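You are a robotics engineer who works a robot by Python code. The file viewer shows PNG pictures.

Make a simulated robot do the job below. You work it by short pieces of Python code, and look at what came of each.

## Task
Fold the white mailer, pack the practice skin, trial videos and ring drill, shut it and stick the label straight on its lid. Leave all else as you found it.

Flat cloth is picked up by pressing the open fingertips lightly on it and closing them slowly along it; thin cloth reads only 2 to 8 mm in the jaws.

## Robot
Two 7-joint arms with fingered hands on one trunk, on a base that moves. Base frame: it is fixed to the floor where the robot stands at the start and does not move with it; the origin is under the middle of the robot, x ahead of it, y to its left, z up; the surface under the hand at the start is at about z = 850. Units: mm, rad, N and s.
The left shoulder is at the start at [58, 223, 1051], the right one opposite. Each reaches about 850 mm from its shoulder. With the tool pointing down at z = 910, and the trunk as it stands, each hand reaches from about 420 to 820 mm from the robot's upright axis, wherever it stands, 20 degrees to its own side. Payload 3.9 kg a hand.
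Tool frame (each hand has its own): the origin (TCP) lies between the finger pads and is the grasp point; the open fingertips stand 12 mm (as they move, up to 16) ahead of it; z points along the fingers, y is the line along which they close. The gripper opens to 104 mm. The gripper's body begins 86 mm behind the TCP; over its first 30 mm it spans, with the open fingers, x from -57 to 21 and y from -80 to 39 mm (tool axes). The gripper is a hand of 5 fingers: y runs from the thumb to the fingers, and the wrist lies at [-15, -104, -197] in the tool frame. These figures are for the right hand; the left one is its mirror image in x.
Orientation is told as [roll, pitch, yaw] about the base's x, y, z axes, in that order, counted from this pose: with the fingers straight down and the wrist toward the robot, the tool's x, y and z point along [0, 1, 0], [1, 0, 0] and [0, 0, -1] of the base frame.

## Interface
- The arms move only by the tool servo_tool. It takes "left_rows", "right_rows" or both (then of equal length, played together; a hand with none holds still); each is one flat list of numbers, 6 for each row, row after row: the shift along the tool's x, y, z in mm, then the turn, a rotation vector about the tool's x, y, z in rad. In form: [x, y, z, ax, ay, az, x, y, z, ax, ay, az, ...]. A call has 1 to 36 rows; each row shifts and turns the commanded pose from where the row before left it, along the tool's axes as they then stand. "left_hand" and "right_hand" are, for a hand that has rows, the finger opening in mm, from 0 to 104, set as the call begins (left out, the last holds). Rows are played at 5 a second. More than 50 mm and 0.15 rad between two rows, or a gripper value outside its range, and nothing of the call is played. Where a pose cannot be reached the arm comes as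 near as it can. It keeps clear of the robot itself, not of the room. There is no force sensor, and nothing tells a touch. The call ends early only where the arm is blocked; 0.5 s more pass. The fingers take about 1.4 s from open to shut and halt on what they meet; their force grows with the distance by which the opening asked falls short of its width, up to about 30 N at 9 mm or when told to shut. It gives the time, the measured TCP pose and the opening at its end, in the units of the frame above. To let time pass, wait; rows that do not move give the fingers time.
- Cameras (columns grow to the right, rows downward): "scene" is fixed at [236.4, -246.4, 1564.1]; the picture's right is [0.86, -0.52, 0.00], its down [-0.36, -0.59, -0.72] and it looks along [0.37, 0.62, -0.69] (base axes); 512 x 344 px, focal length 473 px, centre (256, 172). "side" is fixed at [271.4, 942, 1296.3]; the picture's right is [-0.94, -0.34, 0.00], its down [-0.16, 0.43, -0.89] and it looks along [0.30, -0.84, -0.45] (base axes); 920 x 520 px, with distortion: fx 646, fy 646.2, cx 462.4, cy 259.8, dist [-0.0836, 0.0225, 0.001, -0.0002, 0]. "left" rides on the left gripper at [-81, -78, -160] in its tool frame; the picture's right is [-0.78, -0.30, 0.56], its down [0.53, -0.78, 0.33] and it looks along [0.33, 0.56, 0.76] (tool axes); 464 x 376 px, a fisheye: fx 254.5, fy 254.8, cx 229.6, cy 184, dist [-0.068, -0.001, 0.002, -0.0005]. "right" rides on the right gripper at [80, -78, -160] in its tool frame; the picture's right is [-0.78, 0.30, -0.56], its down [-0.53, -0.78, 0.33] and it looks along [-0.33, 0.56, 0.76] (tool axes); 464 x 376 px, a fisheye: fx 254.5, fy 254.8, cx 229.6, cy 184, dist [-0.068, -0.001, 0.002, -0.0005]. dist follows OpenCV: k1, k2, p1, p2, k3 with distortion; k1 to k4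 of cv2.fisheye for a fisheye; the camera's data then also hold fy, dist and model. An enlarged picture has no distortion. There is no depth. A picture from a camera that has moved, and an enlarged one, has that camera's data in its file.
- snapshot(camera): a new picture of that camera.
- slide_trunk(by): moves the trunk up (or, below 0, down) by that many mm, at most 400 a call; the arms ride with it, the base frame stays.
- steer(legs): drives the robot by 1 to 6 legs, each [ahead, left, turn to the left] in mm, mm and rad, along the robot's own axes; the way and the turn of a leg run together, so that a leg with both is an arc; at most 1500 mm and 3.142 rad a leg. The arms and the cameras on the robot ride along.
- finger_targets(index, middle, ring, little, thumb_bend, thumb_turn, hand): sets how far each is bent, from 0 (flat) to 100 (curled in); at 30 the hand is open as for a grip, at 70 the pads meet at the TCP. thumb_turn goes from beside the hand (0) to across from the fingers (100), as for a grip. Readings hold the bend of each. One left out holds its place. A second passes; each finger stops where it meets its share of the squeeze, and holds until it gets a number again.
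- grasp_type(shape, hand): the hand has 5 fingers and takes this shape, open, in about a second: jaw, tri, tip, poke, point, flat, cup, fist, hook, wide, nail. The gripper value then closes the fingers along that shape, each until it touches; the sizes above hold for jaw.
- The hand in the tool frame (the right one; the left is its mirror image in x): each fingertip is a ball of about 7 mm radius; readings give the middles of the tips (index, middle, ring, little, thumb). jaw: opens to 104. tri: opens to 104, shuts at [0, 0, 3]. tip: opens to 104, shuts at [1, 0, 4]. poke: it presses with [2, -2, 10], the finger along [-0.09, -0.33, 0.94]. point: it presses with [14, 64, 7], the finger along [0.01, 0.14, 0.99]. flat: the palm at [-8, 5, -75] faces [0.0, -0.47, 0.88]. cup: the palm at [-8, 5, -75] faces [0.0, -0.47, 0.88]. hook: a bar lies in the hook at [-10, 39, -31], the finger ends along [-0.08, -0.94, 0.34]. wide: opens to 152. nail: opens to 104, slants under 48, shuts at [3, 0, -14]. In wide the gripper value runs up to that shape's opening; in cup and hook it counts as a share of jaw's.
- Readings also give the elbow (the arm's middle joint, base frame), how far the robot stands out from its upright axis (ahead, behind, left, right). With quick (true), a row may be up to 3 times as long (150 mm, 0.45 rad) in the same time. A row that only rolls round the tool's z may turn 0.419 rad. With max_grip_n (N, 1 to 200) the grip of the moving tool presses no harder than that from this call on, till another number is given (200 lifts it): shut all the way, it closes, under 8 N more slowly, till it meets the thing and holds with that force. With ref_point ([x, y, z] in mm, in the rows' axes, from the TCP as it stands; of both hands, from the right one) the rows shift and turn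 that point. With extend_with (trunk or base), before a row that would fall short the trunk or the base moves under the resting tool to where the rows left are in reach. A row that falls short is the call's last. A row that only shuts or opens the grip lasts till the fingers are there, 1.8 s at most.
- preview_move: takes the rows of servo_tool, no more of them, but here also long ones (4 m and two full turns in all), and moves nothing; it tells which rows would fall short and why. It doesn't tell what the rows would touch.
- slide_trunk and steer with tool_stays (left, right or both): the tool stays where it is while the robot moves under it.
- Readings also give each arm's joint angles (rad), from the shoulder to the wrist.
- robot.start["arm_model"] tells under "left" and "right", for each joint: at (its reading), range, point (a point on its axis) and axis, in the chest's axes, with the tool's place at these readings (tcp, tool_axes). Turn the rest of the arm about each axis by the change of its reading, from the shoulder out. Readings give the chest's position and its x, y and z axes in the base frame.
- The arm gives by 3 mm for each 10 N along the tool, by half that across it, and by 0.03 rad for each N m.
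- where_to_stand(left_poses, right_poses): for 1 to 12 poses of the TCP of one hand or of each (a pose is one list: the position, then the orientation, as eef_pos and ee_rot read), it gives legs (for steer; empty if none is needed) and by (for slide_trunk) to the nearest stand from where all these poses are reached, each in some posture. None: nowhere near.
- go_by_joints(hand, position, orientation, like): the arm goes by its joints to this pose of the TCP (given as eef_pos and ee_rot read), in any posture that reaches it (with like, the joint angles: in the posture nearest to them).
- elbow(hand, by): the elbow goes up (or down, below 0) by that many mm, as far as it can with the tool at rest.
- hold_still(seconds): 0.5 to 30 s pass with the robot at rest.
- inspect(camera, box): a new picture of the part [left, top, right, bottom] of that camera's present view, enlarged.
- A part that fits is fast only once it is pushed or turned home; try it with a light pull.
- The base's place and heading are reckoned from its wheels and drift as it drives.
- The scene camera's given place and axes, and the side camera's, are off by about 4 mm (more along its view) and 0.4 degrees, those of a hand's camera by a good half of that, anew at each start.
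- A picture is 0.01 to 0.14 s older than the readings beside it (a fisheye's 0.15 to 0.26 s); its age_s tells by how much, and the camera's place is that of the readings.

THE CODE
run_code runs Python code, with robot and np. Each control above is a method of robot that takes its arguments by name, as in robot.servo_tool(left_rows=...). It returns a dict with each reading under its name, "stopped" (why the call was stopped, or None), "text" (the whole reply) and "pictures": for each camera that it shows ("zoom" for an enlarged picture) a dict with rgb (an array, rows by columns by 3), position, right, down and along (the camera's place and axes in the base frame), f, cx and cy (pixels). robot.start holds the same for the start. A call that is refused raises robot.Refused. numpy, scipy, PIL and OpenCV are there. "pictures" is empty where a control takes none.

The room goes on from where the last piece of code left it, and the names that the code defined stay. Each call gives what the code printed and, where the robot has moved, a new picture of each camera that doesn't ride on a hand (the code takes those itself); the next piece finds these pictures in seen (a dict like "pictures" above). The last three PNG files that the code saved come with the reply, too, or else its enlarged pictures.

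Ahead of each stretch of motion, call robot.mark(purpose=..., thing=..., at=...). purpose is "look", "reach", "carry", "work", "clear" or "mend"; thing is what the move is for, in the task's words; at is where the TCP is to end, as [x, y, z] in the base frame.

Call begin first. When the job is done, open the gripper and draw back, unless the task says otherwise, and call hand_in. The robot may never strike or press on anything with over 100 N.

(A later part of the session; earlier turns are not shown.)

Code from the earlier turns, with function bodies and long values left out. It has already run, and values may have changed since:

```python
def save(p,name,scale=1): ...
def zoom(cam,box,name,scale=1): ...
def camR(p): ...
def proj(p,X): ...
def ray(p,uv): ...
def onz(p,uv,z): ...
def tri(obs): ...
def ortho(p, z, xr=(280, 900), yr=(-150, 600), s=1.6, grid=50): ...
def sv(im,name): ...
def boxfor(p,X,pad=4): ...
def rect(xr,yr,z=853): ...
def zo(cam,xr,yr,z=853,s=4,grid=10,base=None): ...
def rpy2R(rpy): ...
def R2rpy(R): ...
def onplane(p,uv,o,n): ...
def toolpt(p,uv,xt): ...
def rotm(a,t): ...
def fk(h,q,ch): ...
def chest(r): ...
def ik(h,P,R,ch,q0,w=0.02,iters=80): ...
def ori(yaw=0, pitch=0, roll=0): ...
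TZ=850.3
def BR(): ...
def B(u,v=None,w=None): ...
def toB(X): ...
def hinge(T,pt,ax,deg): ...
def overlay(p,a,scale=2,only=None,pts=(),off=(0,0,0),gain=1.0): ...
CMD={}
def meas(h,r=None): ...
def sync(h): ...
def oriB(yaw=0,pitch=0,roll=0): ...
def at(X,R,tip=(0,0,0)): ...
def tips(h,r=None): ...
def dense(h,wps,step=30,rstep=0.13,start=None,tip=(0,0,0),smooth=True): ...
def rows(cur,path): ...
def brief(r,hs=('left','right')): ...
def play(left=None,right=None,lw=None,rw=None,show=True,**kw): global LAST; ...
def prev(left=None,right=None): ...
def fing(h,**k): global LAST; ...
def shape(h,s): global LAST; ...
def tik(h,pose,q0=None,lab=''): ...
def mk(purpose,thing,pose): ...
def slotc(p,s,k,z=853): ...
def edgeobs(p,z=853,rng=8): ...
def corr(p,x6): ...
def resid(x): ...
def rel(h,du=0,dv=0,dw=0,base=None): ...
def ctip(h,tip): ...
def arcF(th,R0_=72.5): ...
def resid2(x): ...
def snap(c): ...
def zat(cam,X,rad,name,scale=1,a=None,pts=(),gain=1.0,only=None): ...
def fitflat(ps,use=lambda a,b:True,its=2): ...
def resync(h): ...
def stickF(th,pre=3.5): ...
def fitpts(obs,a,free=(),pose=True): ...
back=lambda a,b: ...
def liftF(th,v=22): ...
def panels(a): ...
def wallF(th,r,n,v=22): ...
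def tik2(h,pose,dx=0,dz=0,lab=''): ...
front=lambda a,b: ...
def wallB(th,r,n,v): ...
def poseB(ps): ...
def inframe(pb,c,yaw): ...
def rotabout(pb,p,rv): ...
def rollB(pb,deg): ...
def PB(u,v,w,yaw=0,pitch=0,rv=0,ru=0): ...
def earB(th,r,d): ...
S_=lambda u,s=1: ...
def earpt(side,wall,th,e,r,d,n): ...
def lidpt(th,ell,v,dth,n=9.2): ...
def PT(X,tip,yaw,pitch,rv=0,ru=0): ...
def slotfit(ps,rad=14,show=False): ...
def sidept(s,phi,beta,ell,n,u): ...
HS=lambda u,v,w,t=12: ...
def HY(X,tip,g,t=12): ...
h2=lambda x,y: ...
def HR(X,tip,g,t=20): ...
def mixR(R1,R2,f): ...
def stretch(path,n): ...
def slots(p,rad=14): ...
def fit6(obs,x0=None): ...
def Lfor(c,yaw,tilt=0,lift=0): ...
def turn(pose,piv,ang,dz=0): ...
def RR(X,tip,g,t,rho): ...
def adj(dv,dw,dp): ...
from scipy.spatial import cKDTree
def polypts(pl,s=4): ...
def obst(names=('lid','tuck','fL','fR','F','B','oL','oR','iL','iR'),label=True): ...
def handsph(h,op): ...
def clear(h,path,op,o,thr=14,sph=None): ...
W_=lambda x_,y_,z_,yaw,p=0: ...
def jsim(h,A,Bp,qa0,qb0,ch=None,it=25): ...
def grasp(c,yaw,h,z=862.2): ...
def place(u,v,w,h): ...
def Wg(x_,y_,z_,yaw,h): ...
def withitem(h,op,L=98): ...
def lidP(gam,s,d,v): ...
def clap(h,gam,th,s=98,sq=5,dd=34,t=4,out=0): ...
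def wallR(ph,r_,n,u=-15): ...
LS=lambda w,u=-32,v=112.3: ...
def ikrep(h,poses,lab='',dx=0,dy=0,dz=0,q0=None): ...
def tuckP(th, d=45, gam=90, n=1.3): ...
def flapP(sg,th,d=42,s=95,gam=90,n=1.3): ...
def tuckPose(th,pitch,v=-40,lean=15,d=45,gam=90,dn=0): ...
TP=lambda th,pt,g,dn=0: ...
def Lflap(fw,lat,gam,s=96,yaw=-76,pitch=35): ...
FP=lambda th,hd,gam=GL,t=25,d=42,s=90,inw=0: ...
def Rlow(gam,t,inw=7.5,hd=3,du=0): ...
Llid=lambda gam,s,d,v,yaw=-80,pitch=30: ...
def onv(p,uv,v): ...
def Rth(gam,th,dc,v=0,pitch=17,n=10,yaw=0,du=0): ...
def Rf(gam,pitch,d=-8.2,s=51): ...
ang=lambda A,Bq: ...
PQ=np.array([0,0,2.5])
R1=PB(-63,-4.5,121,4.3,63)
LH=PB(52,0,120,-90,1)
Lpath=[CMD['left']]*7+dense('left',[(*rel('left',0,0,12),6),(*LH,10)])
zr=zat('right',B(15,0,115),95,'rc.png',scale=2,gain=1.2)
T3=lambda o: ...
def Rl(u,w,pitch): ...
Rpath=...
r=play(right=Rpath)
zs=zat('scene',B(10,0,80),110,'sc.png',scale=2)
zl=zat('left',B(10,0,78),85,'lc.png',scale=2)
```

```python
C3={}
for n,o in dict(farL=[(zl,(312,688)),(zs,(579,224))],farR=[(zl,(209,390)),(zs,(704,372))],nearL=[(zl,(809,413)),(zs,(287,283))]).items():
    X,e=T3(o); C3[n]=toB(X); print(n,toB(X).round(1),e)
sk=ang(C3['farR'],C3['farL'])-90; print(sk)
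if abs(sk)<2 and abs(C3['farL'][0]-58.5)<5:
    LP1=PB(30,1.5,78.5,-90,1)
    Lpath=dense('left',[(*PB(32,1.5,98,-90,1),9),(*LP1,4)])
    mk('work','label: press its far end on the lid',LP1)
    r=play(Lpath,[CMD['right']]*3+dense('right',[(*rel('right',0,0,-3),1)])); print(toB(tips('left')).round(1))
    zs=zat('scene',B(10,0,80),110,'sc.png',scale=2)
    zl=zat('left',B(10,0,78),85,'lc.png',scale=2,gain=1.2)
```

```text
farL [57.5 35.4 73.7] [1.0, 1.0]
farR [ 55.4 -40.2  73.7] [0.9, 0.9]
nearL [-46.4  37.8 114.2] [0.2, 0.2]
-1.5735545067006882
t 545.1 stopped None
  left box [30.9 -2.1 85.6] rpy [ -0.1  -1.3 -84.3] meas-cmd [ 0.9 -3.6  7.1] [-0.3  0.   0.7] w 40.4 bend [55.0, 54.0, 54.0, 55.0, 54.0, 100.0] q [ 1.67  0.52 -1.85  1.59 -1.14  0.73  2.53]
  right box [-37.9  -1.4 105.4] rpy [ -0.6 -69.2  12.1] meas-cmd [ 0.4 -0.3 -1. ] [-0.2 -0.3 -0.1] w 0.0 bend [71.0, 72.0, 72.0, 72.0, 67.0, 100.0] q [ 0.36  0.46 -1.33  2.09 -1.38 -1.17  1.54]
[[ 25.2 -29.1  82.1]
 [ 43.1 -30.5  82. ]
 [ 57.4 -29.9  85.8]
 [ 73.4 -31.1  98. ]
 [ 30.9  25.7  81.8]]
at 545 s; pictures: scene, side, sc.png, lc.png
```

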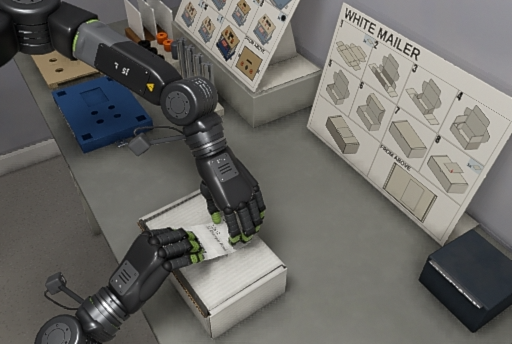

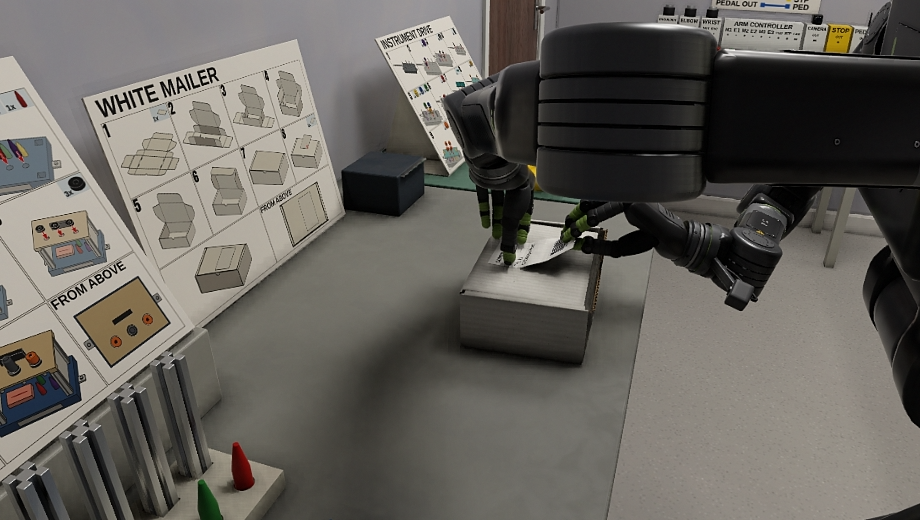

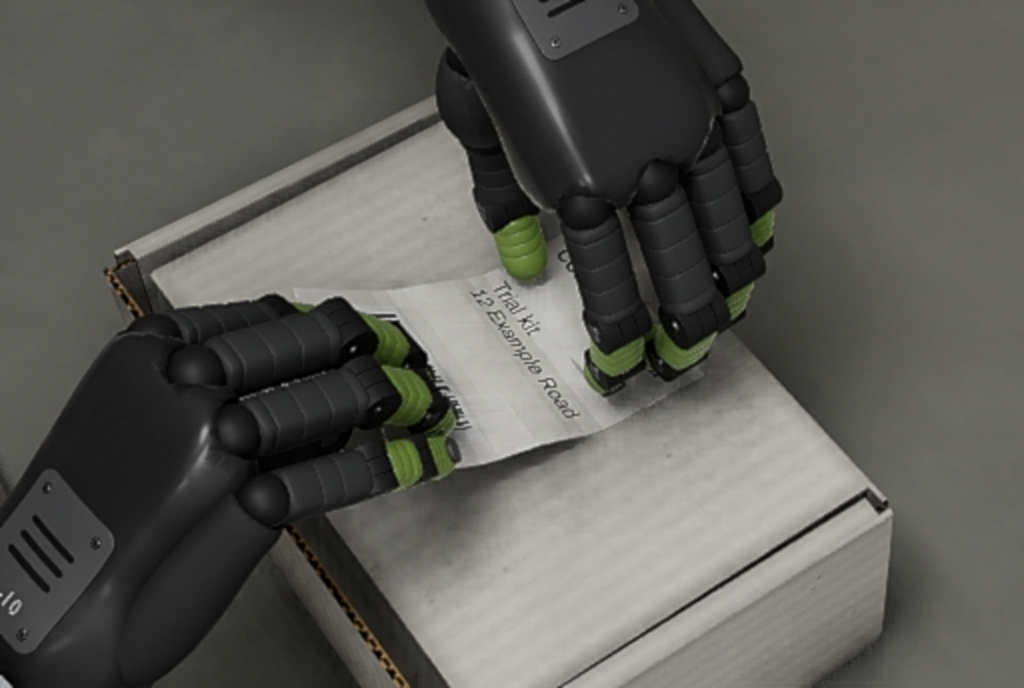

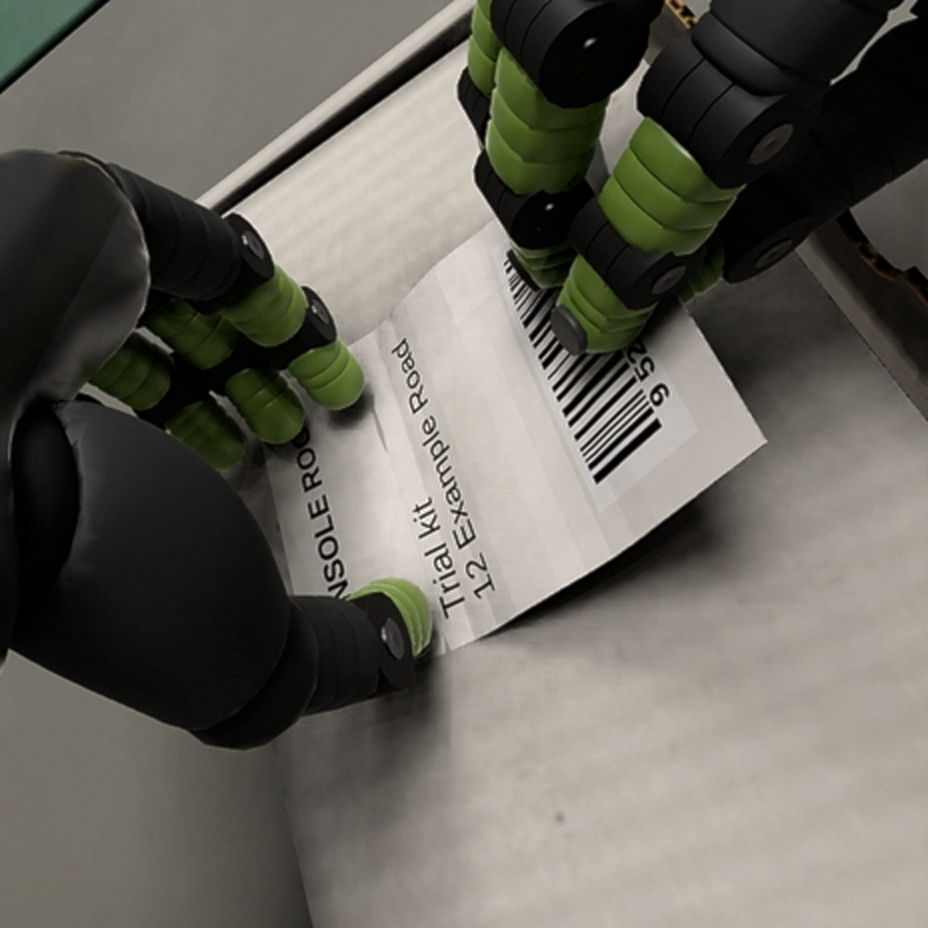

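```python
TT=np.array([0.4,-19.4,3.4])
Rt=lambda u,w,pitch: PT((u,-0.5,w),TT,6.7,pitch)
print(toB(CMD['right'][0]+CMD['right'][1]@TT))
Rpath=[Rt(-43,90,68)]*2+dense('right',[(*Rt(-44,89,64),3),(*Rt(-46.5,86.5,50),3),(*Rt(-49.5,84,26),3)],start=Rt(-43,90,68),tip=TT,rstep=0.085)
p=robot.preview_move(right_rows=rows(CMD['right'],Rpath+[Rt(-62,84,22)])); print(len(Rpath),p['text'][:200])
if p['text'].startswith('every'):
    mk('work','label: peel the thumb off its near end',Rpath[-1])
    r=play(right=Rpath,rw=24); brief(r,['left']); print(toB(tips('right')).round(1))
    zd=zat('side',B(-15,0,80),85,'sd.png',scale=1,gain=1.2)
    zr=zat('right',B(-20,0,80),75,'rc.png',scale=2,gain=1.3)
    zl=zat('left',B(-5,0,78),85,'lc.png',scale=2,gain=1.2)
```

```text
[-42.12  -1.12  87.07]
11 every row is in reach
right fingertips at the last pose, as now bent (base frame): [[386.0, 221.0, 942.0], [389.0, 205.0, 941.0], [390.0, 188.0, 944.0], [391.0, 172.0, 956.0], [378.0, 215.0, 940.0]]
t 548.5 stopped None
  right box [-33.2  -0.3  93.7] rpy [  0.  -26.1  11.9] meas-cmd [ 0.4 -1.3 -1.9] [ 0.  -0.1  0.2] w 24.1 bend [61.0, 61.0, 61.0, 61.0, 60.0, 100.0] q [ 0.53  0.28 -1.05  2.29 -0.28 -1.58  0.88]
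t 548.5 stopped None
  left box [30.7 -2.4 85.5] rpy [ -0.1  -1.  -84.2] meas-cmd [ 0.7 -3.9  7. ] [-0.   0.1  0.8] w 40.4 bend [55.0, 54.0, 54.0, 55.0, 54.0, 100.0] q [ 1.67  0.51 -1.86  1.59 -1.15  0.73  2.54]
[[-16.3   7.6  98.1]
 [-13.7  -8.9  98.3]
 [-12.  -24.9 103.5]
 [-14.3 -39.9 113.7]
 [-50.   -2.4  82.6]]
at 549 s; pictures: scene, side, sd.png, rc.png, lc.png
```

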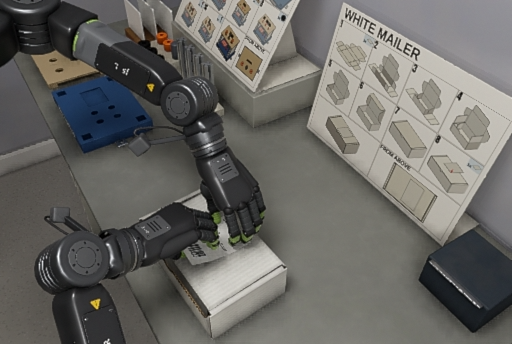

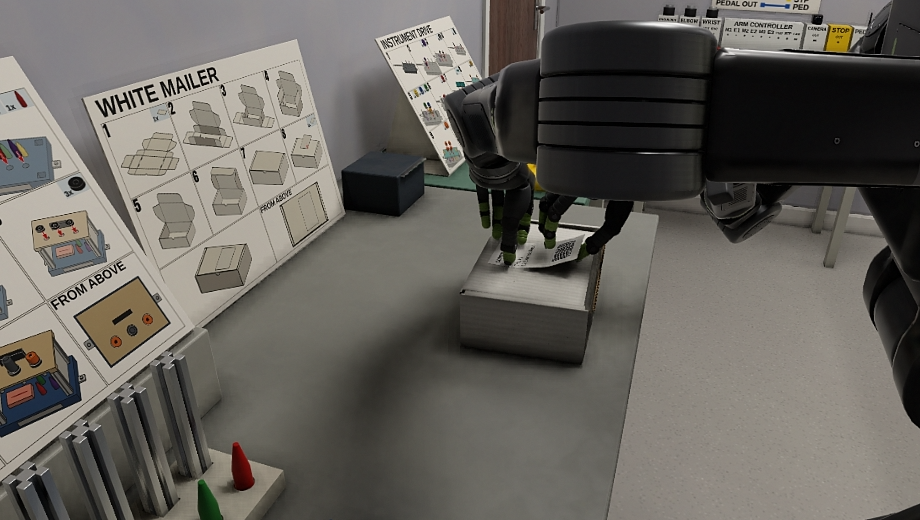

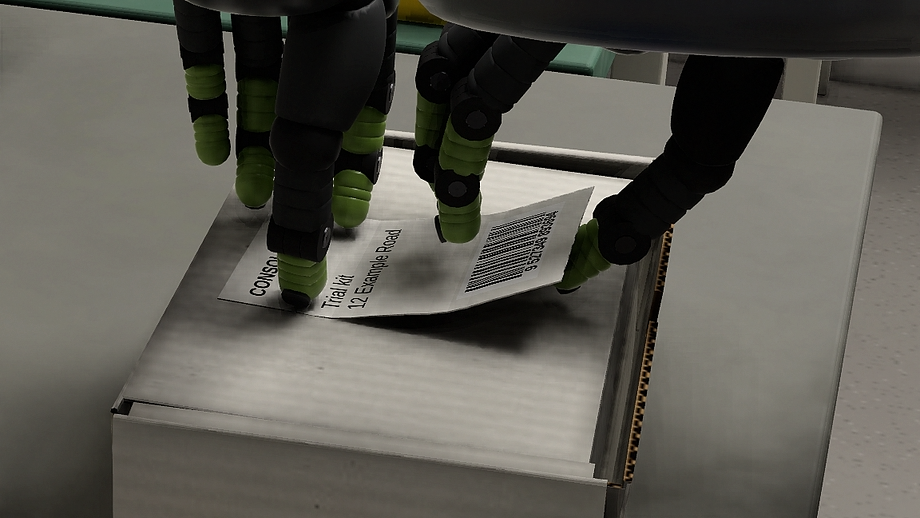

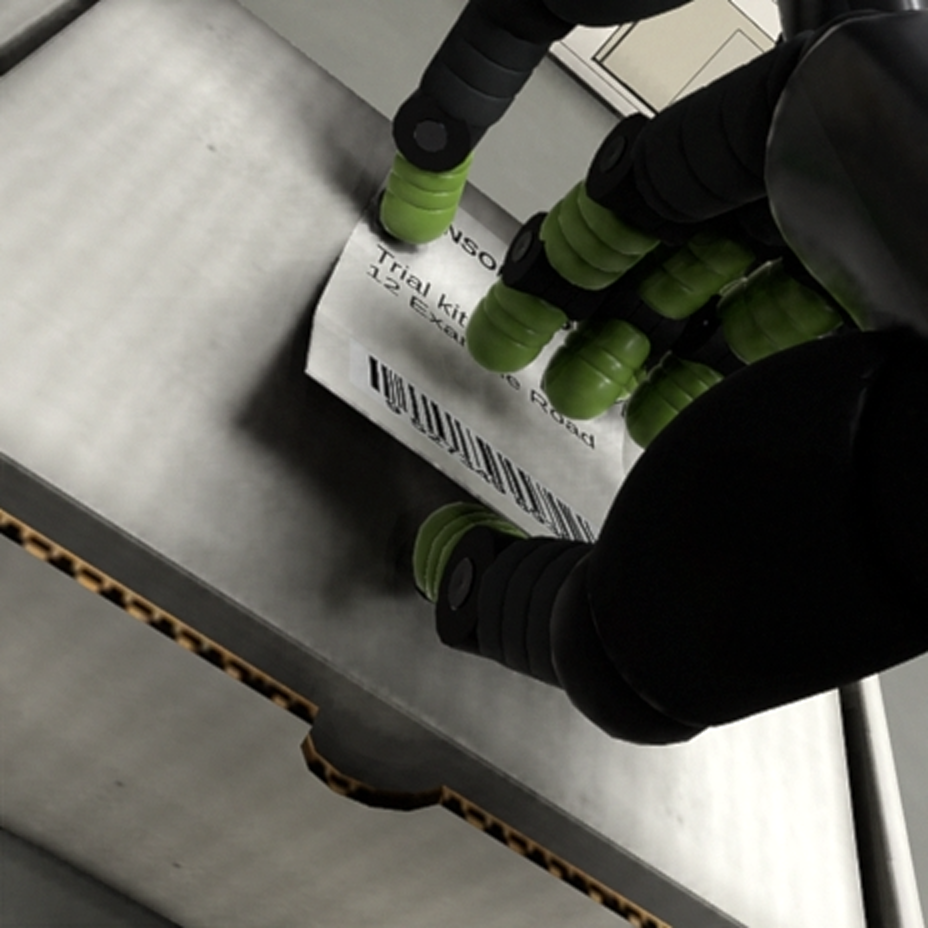

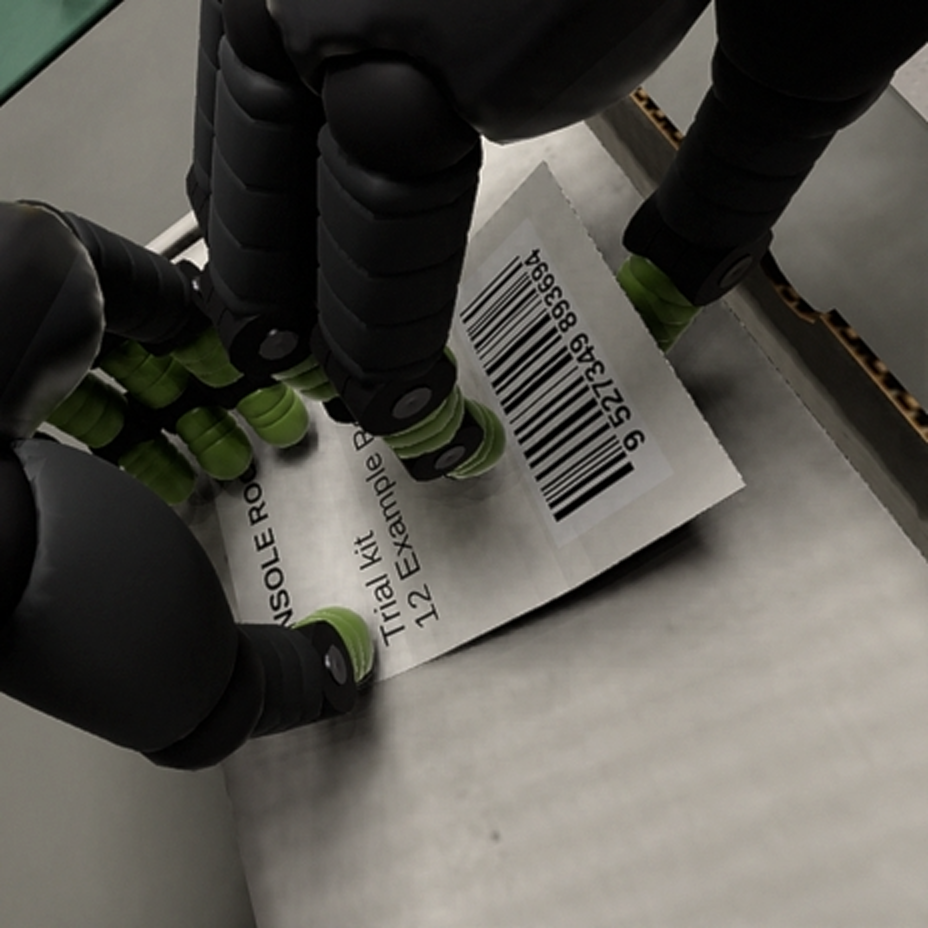

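```python
Rpath=dense('right',[(*Rt(-57,84,22),2)],tip=TT)
mk('work','label: peel the thumb off its near end',Rpath[-1])
r=play(right=Rpath); brief(r,['left']); print(toB(tips('right')).round(1))
zd=zat('side',B(-15,0,80),85,'sd.png',scale=1,gain=1.2)
zl=zat('left',B(-5,0,78),85,'lc.png',scale=2,gain=1.2)
```

```text
t 549.7 stopped None
  right box [-39.4   1.8  93.7] rpy [ -0.2 -22.1  11.9] meas-cmd [ 1.   0.8 -0.7] [-0.2 -0.1  0.1] w 24.1 bend [61.0, 61.0, 61.0, 61.0, 60.0, 100.0] q [ 0.55  0.25 -1.03  2.29 -0.21 -1.66  0.85]
t 549.7 stopped None
  left box [30.6 -2.4 85.5] rpy [ -0.1  -1.  -84.2] meas-cmd [ 0.6 -3.9  7. ] [-0.   0.1  0.8] w 40.5 bend [55.0, 54.0, 54.0, 55.0, 54.0, 100.0] q [ 1.67  0.51 -1.86  1.59 -1.15  0.73  2.54]
[[-22.1   9.7  96.8]
 [-19.6  -6.8  97.1]
 [-17.5 -22.7 102.3]
 [-19.1 -37.6 112.8]
 [-56.9  -0.3  83.8]]
at 550 s; pictures: scene, side, sd.png, lc.png
```

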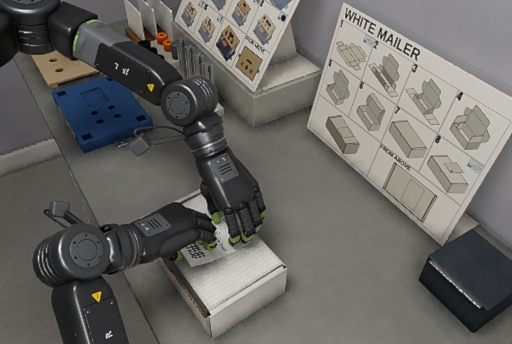

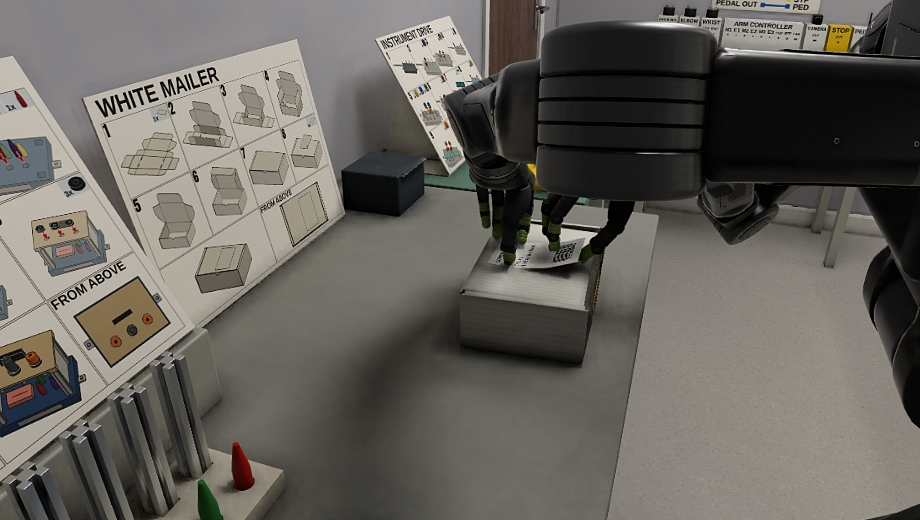

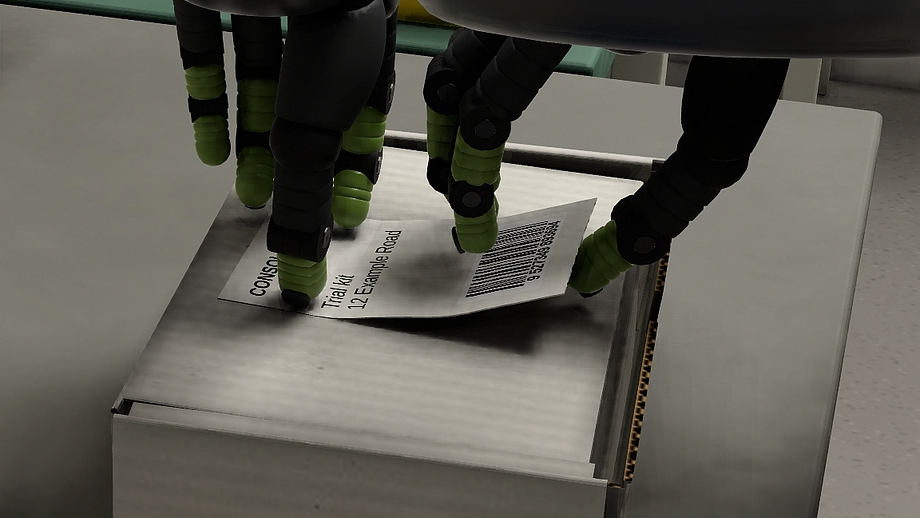

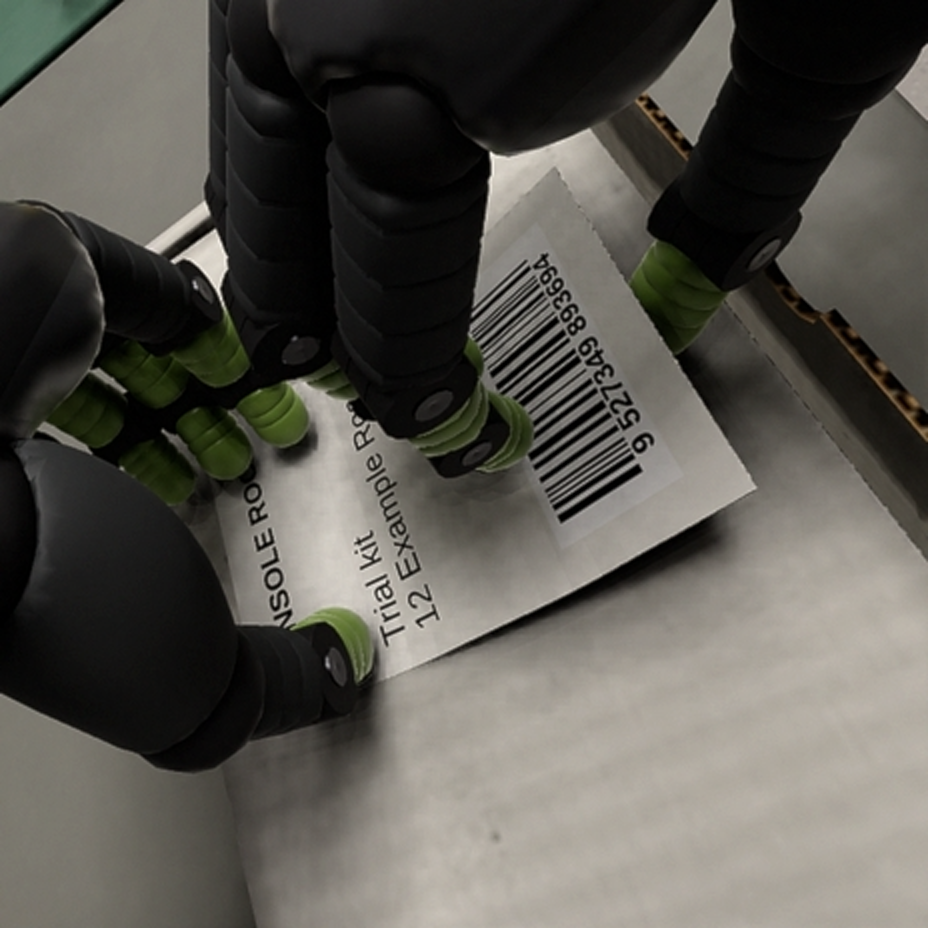

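```python
Rpath=dense('right',[(*Rt(-71,85,20),3.5)],tip=TT)
mk('clear','label',Rpath[-1])
r=play(right=Rpath); brief(r,['left']); print(toB(tips('right')).round(1))
zd=zat('side',B(-15,0,80),85,'sd.png',scale=1,gain=1.2)
zl=zat('left',B(-5,0,78),85,'lc.png',scale=2,gain=1.2)
```

```text
t 551.0 stopped None
  right box [-52.7   1.   92.6] rpy [ -0.3 -20.2  11.7] meas-cmd [ 1.3 -0.1 -2.2] [-0.2 -0.2 -0. ] w 24.1 bend [61.0, 61.0, 61.0, 61.0, 60.0, 100.0] q [ 0.54  0.24 -1.02  2.32 -0.2  -1.71  0.84]
t 551.0 stopped None
  left box [30.6 -2.4 85.4] rpy [ -0.1  -1.  -84.2] meas-cmd [ 0.6 -3.9  6.9] [-0.   0.1  0.8] w 40.5 bend [55.0, 54.0, 54.0, 55.0, 54.0, 100.0] q [ 1.67  0.51 -1.86  1.59 -1.15  0.73  2.54]
[[-35.3   8.9  95.1]
 [-32.8  -7.7  95.4]
 [-30.6 -23.6 100.6]
 [-31.9 -38.4 111.2]
 [-70.6  -1.2  83.3]]
at 551 s; pictures: scene, side, sd.png, lc.png
```

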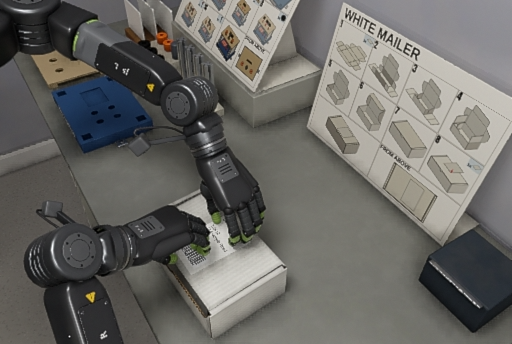

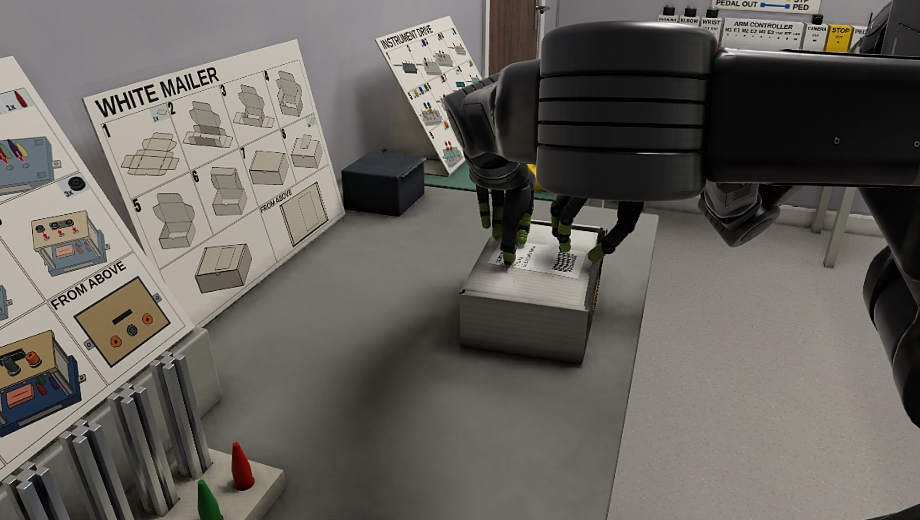

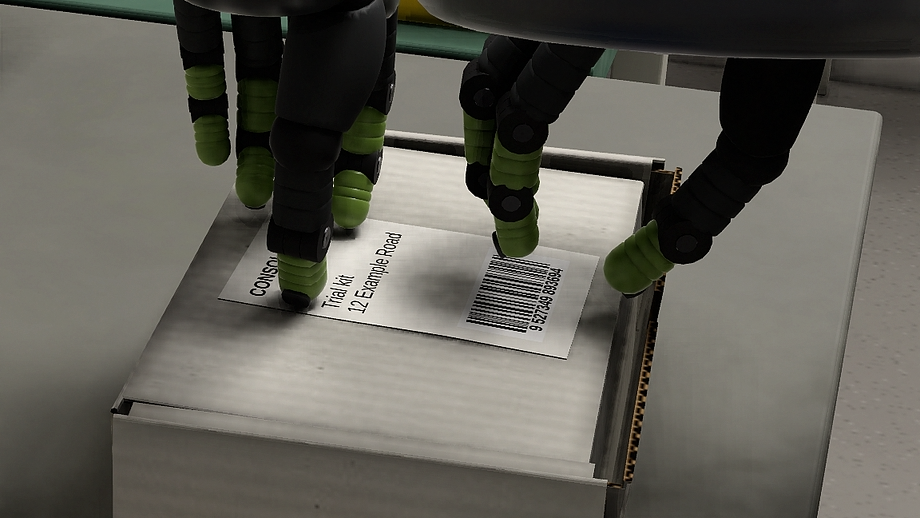

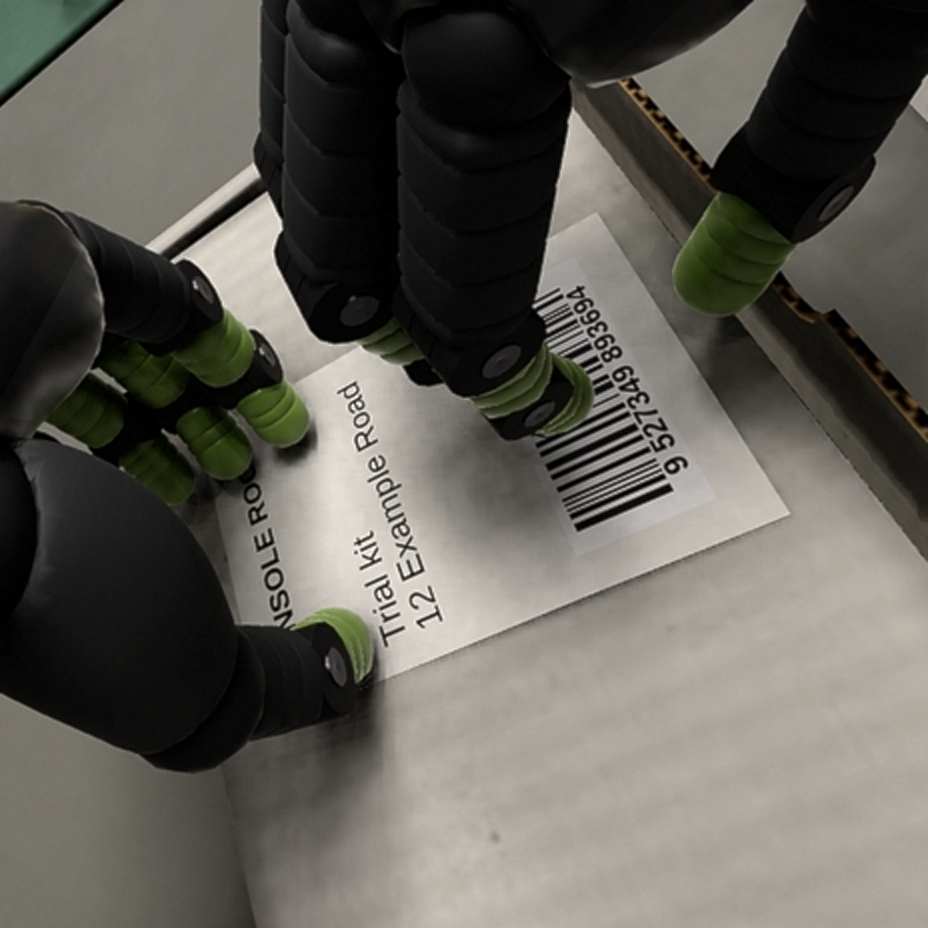

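```python
def Ld(u,v=1.5,dw=0): return PB(u,v,80.5+(u-30)*0.05+dw,-90,1)
RP=lambda w,pitch=3.5: PB(-25,-0.5,w,3,pitch)
Lpath=dense('left',[(*Ld(31,dw=13),7),(*Ld(45,dw=13),8),(*Ld(46),5)])
Rpath=dense('right',[(*PB(-44,0,97,5,12),5),(*RP(93),6),(*RP(76.5),4)])
O={'L':cKDTree(Lpath[-1][0]+handsph('left',40)[0]@Lpath[-1][1].T)}; clear('right',Rpath,24,O,thr=30)
Lpath=Lpath+[Lpath[-1]]*(len(Rpath)+2-len(Lpath))
p=prev(Lpath,Rpath)
if p['text'].startswith('every'):
    mk('work','label: press it down',Rpath[-1])
    r=play(Lpath,Rpath); print(toB(tips('right')).round(1)); print(toB(tips('left')).round(1))
    zd=zat('side',B(-5,0,80),95,'sd.png',scale=1,gain=1.2)
    zr=zat('right',B(-10,0,75),85,'rc.png',scale=2,gain=1.2)
```

```text
right 12 {('L', 'pip'): (13.6, 11), ('L', 'dip'): (17.7, 7)}
every row is in reach
left fingertips at the last pose, as now bent (base frame): [[474.0, 195.0, 930.0], [491.0, 195.0, 930.0], [507.0, 197.0, 934.0], [522.0, 197.0, 946.0], [475.0, 250.0, 929.0]]
right fingertips at the last pose, as now bent (base frame): [[422.0, 223.0, 923.0], [426.0, 207.0, 923.0], [429.0, 191.0, 927.0], [431.0, 176.0, 939.0], [386.0, 212.0, 922.0]]
t 554.0 stopped None
  left box [47.4  0.1 85.6] rpy [  0.   -1.  -84.3] meas-cmd [ 1.4 -1.4  4.3] [-0.  -0.   0.7] w 40.8 bend [55.0, 54.0, 54.0, 55.0, 54.0, 100.0] q [ 1.65  0.49 -1.83  1.52 -1.11  0.77  2.48]
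  right box [-24.2  -0.6  83.5] rpy [ 0.3 -3.8  8.1] meas-cmd [ 0.8 -0.1  7. ] [ 0.3 -0.2  0.1] w 23.6 bend [61.0, 61.0, 61.0, 61.0, 61.0, 100.0] q [ 0.77  0.21 -0.98  2.1   0.21 -1.86  0.95]
[[ -6.4   6.2  80.8]
 [ -4.9 -10.4  80.8]
 [ -2.3 -26.4  85.5]
 [ -1.4 -41.1  96.5]
 [-42.5  -1.2  79.5]]
[[ 41.7 -26.9  82. ]
 [ 59.7 -28.3  81.9]
 [ 74.  -27.8  85.7]
 [ 89.9 -29.1  97.9]
 [ 47.9  27.5  82.2]]
at 554 s; pictures: scene, side, sd.png, rc.png
```

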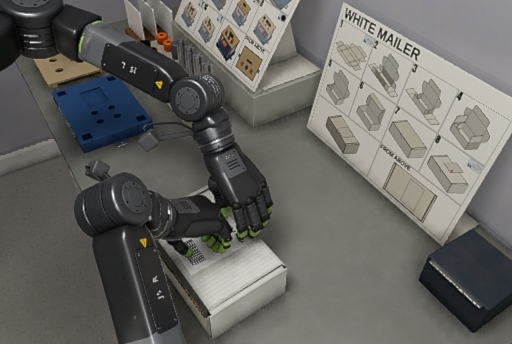

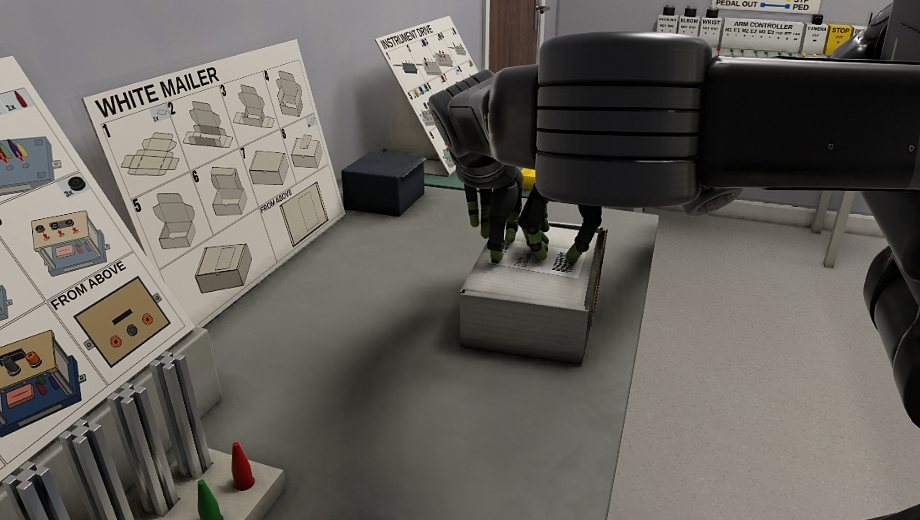

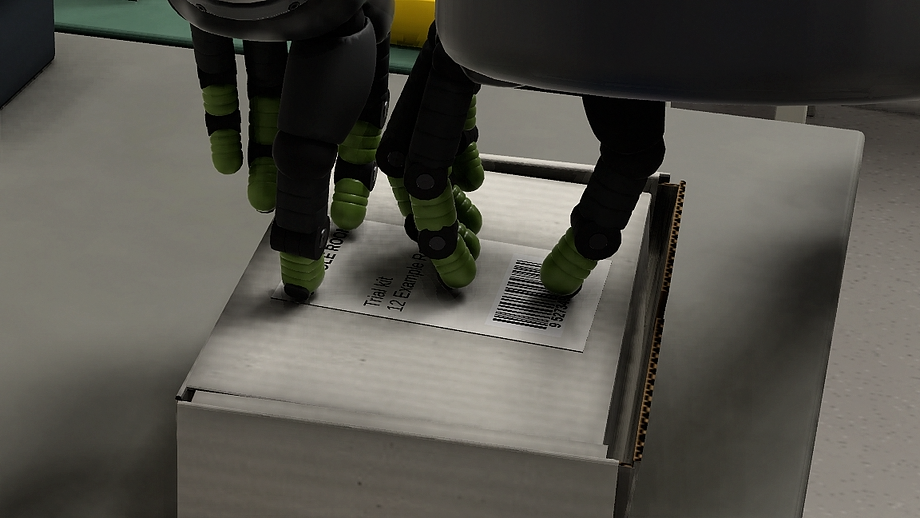

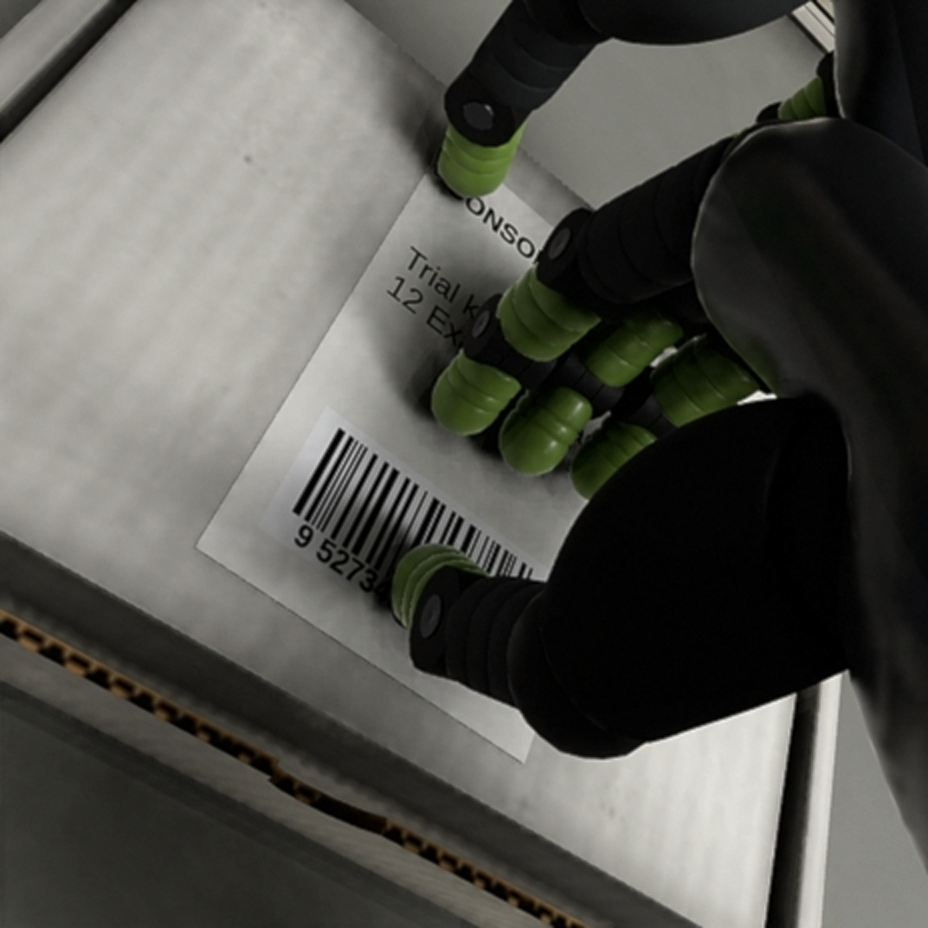

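```python
def dab(u,v,frm,hold=3):
    up=rel('left',0,0,15,base=frm); tgt=Ld(u,v,dw=-1.5); ab=rel('left',0,0,15,base=tgt)
    return dense('left',[(*up,8),(*ab,14),(*tgt,5)],start=frm)+[tgt]*hold
d1=dab(34,28,CMD['left']); d2=dab(-2,0.5,d1[-1]); d3=dab(-40,0.5,d2[-1])
REND=W_(400,-10,1075,10,28)
Rpath=dense('right',[(*rel('right',0,0,14),7),(*PB(-40,-55,140,3,12),28),(*REND,38)])
Lpath=d1+d2+d3; print(len(d1),len(d2),len(d3),len(Rpath))
CL,rl_,_=handsph('left',40); CR,rr_,_=handsph('right',24); RR_=Rpath+[Rpath[-1]]*(len(Lpath)-len(Rpath))
print(min((np.linalg.norm((l[0]+CL@l[1].T)[:,None]-(q[0]+CR@q[1].T)[None],axis=2)-rl_[:,None]-rr_[None]).min() for l,q in zip(Lpath,RR_)))
p=prev(Lpath,Rpath)
if p['text'].startswith('every'):
    mk('work','label: press it down',Lpath[-1])
    r=play(Lpath,Rpath); print(toB(tips('left')).round(1))
    zd=zat('side',B(-5,0,80),95,'sd.png',scale=1,gain=1.2)
    zs=zat('scene',B(0,0,70),140,'sc.png',scale=2)
```

```text
11 12 11 10
3.074613125633096
right hand would fall short: row 8, 9, 10 (row 8: joint 4 at its end (1 is at the shoulder); short by 25.0 mm and 0.035 rad; the last pose is in reach with the trunk moved by -150.0 mm; with extend_with the robot looks for a place from which the rows are in reach)
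left fingertips at the last pose, as now bent (base frame): [[388.0, 185.0, 924.0], [405.0, 186.0, 924.0], [421.0, 187.0, 928.0], [436.0, 187.0, 940.0], [390.0, 241.0, 924.0]]
right fingertips at the last pose, as now bent (base frame): [[416.0, -1.0, 1080.0], [420.0, -18.0, 1080.0], [422.0, -34.0, 1084.0], [420.0, -49.0, 1095.0], [385.0, -13.0, 1063.0]]
at 554 s; pictures: scene, side
```

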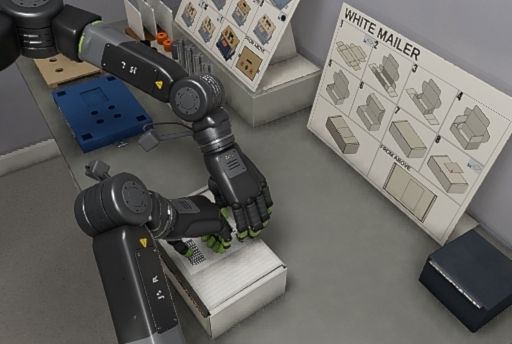

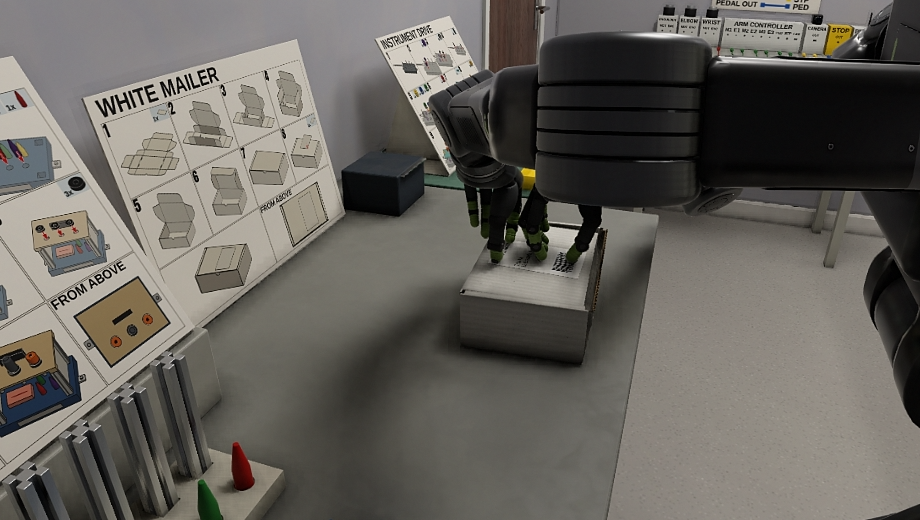

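```python
REND=W_(510,-80,1045,12,24)
Rpath=dense('right',[(*rel('right',-2,0,15),7.6),(*PB(-36,-60,140,3,10),30),(*W_(450,20,1030,10,18),42),(*REND,36)])
Lpath=[CMD['left']]*3+d1+d2+d3
RR_=Rpath+[Rpath[-1]]*(len(Lpath)-len(Rpath))
dm=min((np.linalg.norm((l[0]+CL@l[1].T)[:,None]-(q[0]+CR@q[1].T)[None],axis=2)-rl_[:,None]-rr_[None]).min() for l,q in zip(Lpath,RR_)); print(len(Lpath),dm)
Lpath=Lpath[:36]
p=prev(Lpath,Rpath)
if p['text'].startswith('every') and dm>2:
    mk('work','label: press it down',Lpath[-1])
    r=play(Lpath,Rpath); print(toB(tips('left')).round(1))
    zd=zat('side',B(-5,0,80),95,'sd.png',scale=1,gain=1.2)
    zs=zat('scene',B(0,0,70),140,'sc.png',scale=2)
```

```text
37 6.385838514521808
every row is in reach
left fingertips at the last pose, as now bent (base frame): [[388.0, 185.0, 924.0], [405.0, 186.0, 924.0], [421.0, 187.0, 928.0], [436.0, 187.0, 940.0], [390.0, 241.0, 924.0]]
right fingertips at the last pose, as now bent (base frame): [[526.0, -71.0, 1048.0], [531.0, -87.0, 1049.0], [533.0, -103.0, 1053.0], [533.0, -118.0, 1064.0], [494.0, -84.0, 1034.0]]
t 562.0 stopped None
  left box [-37.4  -3.2  83.6] rpy [  0.1  -0.8 -84.3] meas-cmd [ 2.6 -3.7  8.1] [ 0.2 -0.1  0.8] w 39.5 bend [55.0, 55.0, 54.0, 55.0, 56.0, 100.0] q [ 1.77  0.55 -1.97  1.88 -1.33  0.58  2.83]
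  right box [  54.  -302.6  193.6] rpy [  0.1 -24.1  12. ] meas-cmd [-0.5  0.9 -1.1] [ 0.1 -0.   0. ] w 23.1 bend [61.0, 61.0, 61.0, 61.0, 61.0, 100.0] q [ 0.58  1.01 -0.32  2.1   0.8  -1.09  0.49]
[[-43.  -30.2  79.9]
 [-25.6 -30.1  80.8]
 [-10.8 -31.   83.6]
 [  5.1 -32.3  95.9]
 [-38.   25.2  80.2]]
at 562 s; pictures: scene, side, sd.png, sc.png
```

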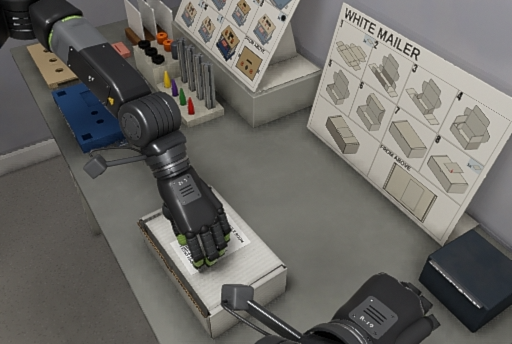

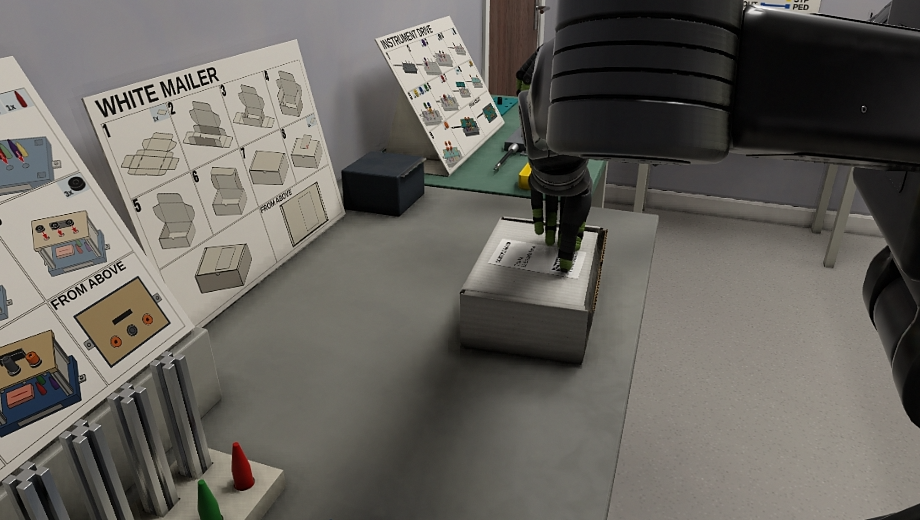

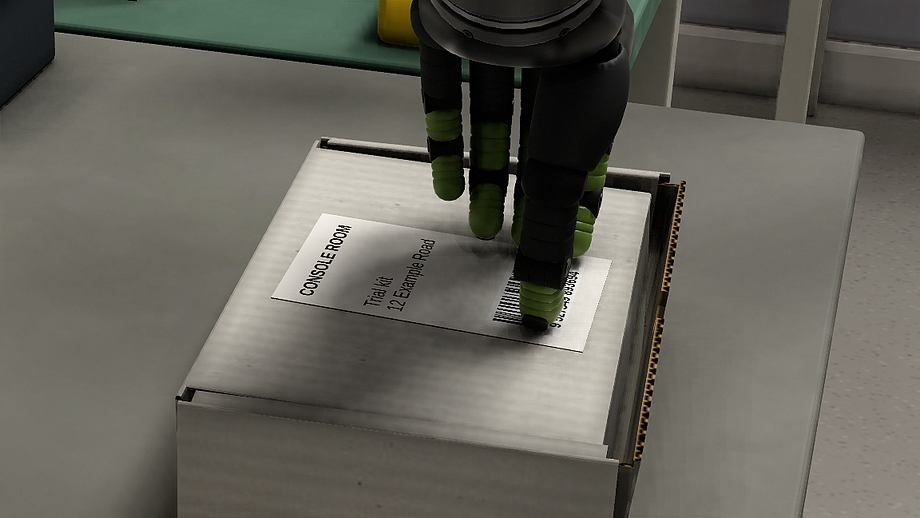

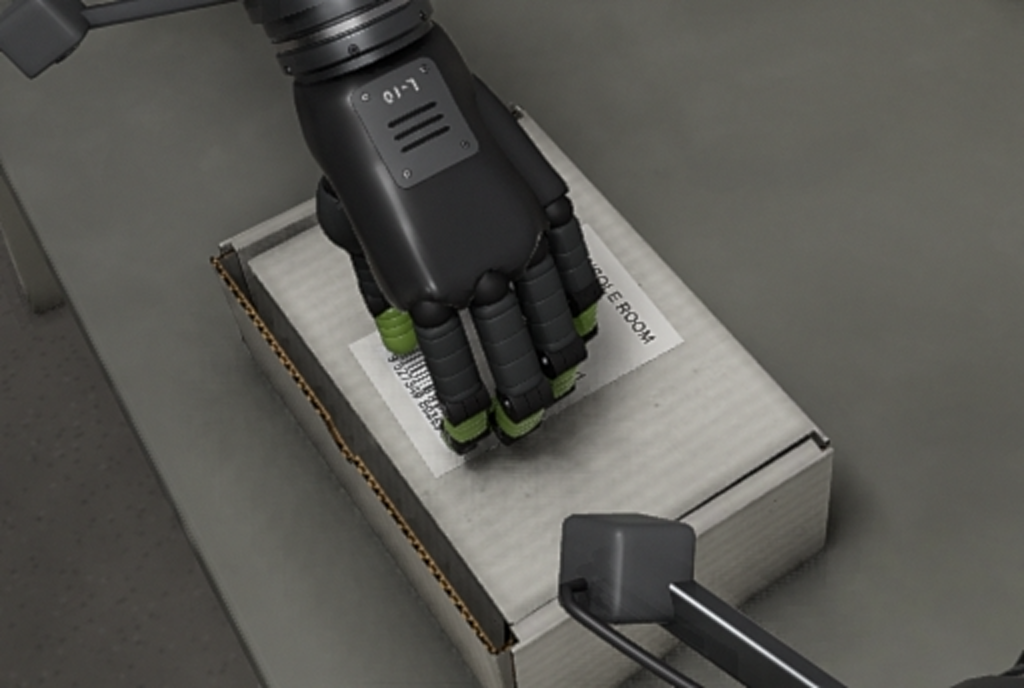

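```python
LEND=W_(440,420,1085,-88,14)
mk('clear','white mailer',LEND)
r=play(dense('left',[(*rel('left',0,0,28),9)]),show=False)
Lpath=dense('left',[(*PB(-22,70,170,-92,7),36),(*LEND,38)])
Rpath=dense('right',[(*W_(510,-110,1075,12,24),12)])
p=prev(Lpath,Rpath)
if p['text'].startswith('every'): r=play(Lpath,Rpath,lw=104,rw=104)
zd=zat('side',B(0,0,60),140,'sd.png',scale=1,gain=1.1)
zs=zat('scene',B(0,0,60),150,'sc.png',scale=2)
zl=zat('left',B(0,0,70),150,'lc.png',scale=2)
```

```text
every row is in reach
left fingertips at the last pose, as now bent (base frame): [[436.0, 392.0, 1088.0], [453.0, 393.0, 1089.0], [469.0, 394.0, 1092.0], [484.0, 395.0, 1104.0], [440.0, 446.0, 1076.0]]
right fingertips at the last pose, as now bent (base frame): [[526.0, -101.0, 1078.0], [531.0, -117.0, 1079.0], [533.0, -133.0, 1083.0], [532.0, -148.0, 1094.0], [493.0, -114.0, 1064.0]]
t 566.6 stopped None
  left box [ 28.4 198.5 234.5] rpy [ -0.1 -14.6 -87.4] meas-cmd [ 0.3 -2.1 -0.2] [-0.6  0.   0.6] w 100.9 bend [31.0, 31.0, 30.0, 30.0, 30.0, 97.0] q [ 1.75  1.08 -1.59  1.63 -0.72  1.19  2.06]
  right box [  53.4 -333.5  224.4] rpy [  0.  -24.1  12. ] meas-cmd [ 1.4 -0.  -0.3] [ 0.  -0.1  0. ] w 97.5 bend [32.0, 30.0, 30.0, 30.0, 34.0, 97.0] q [ 0.61  1.09 -0.26  2.05  0.95 -1.09  0.41]
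at 569 s; pictures: scene, side, sd.png, sc.png, lc.png
```

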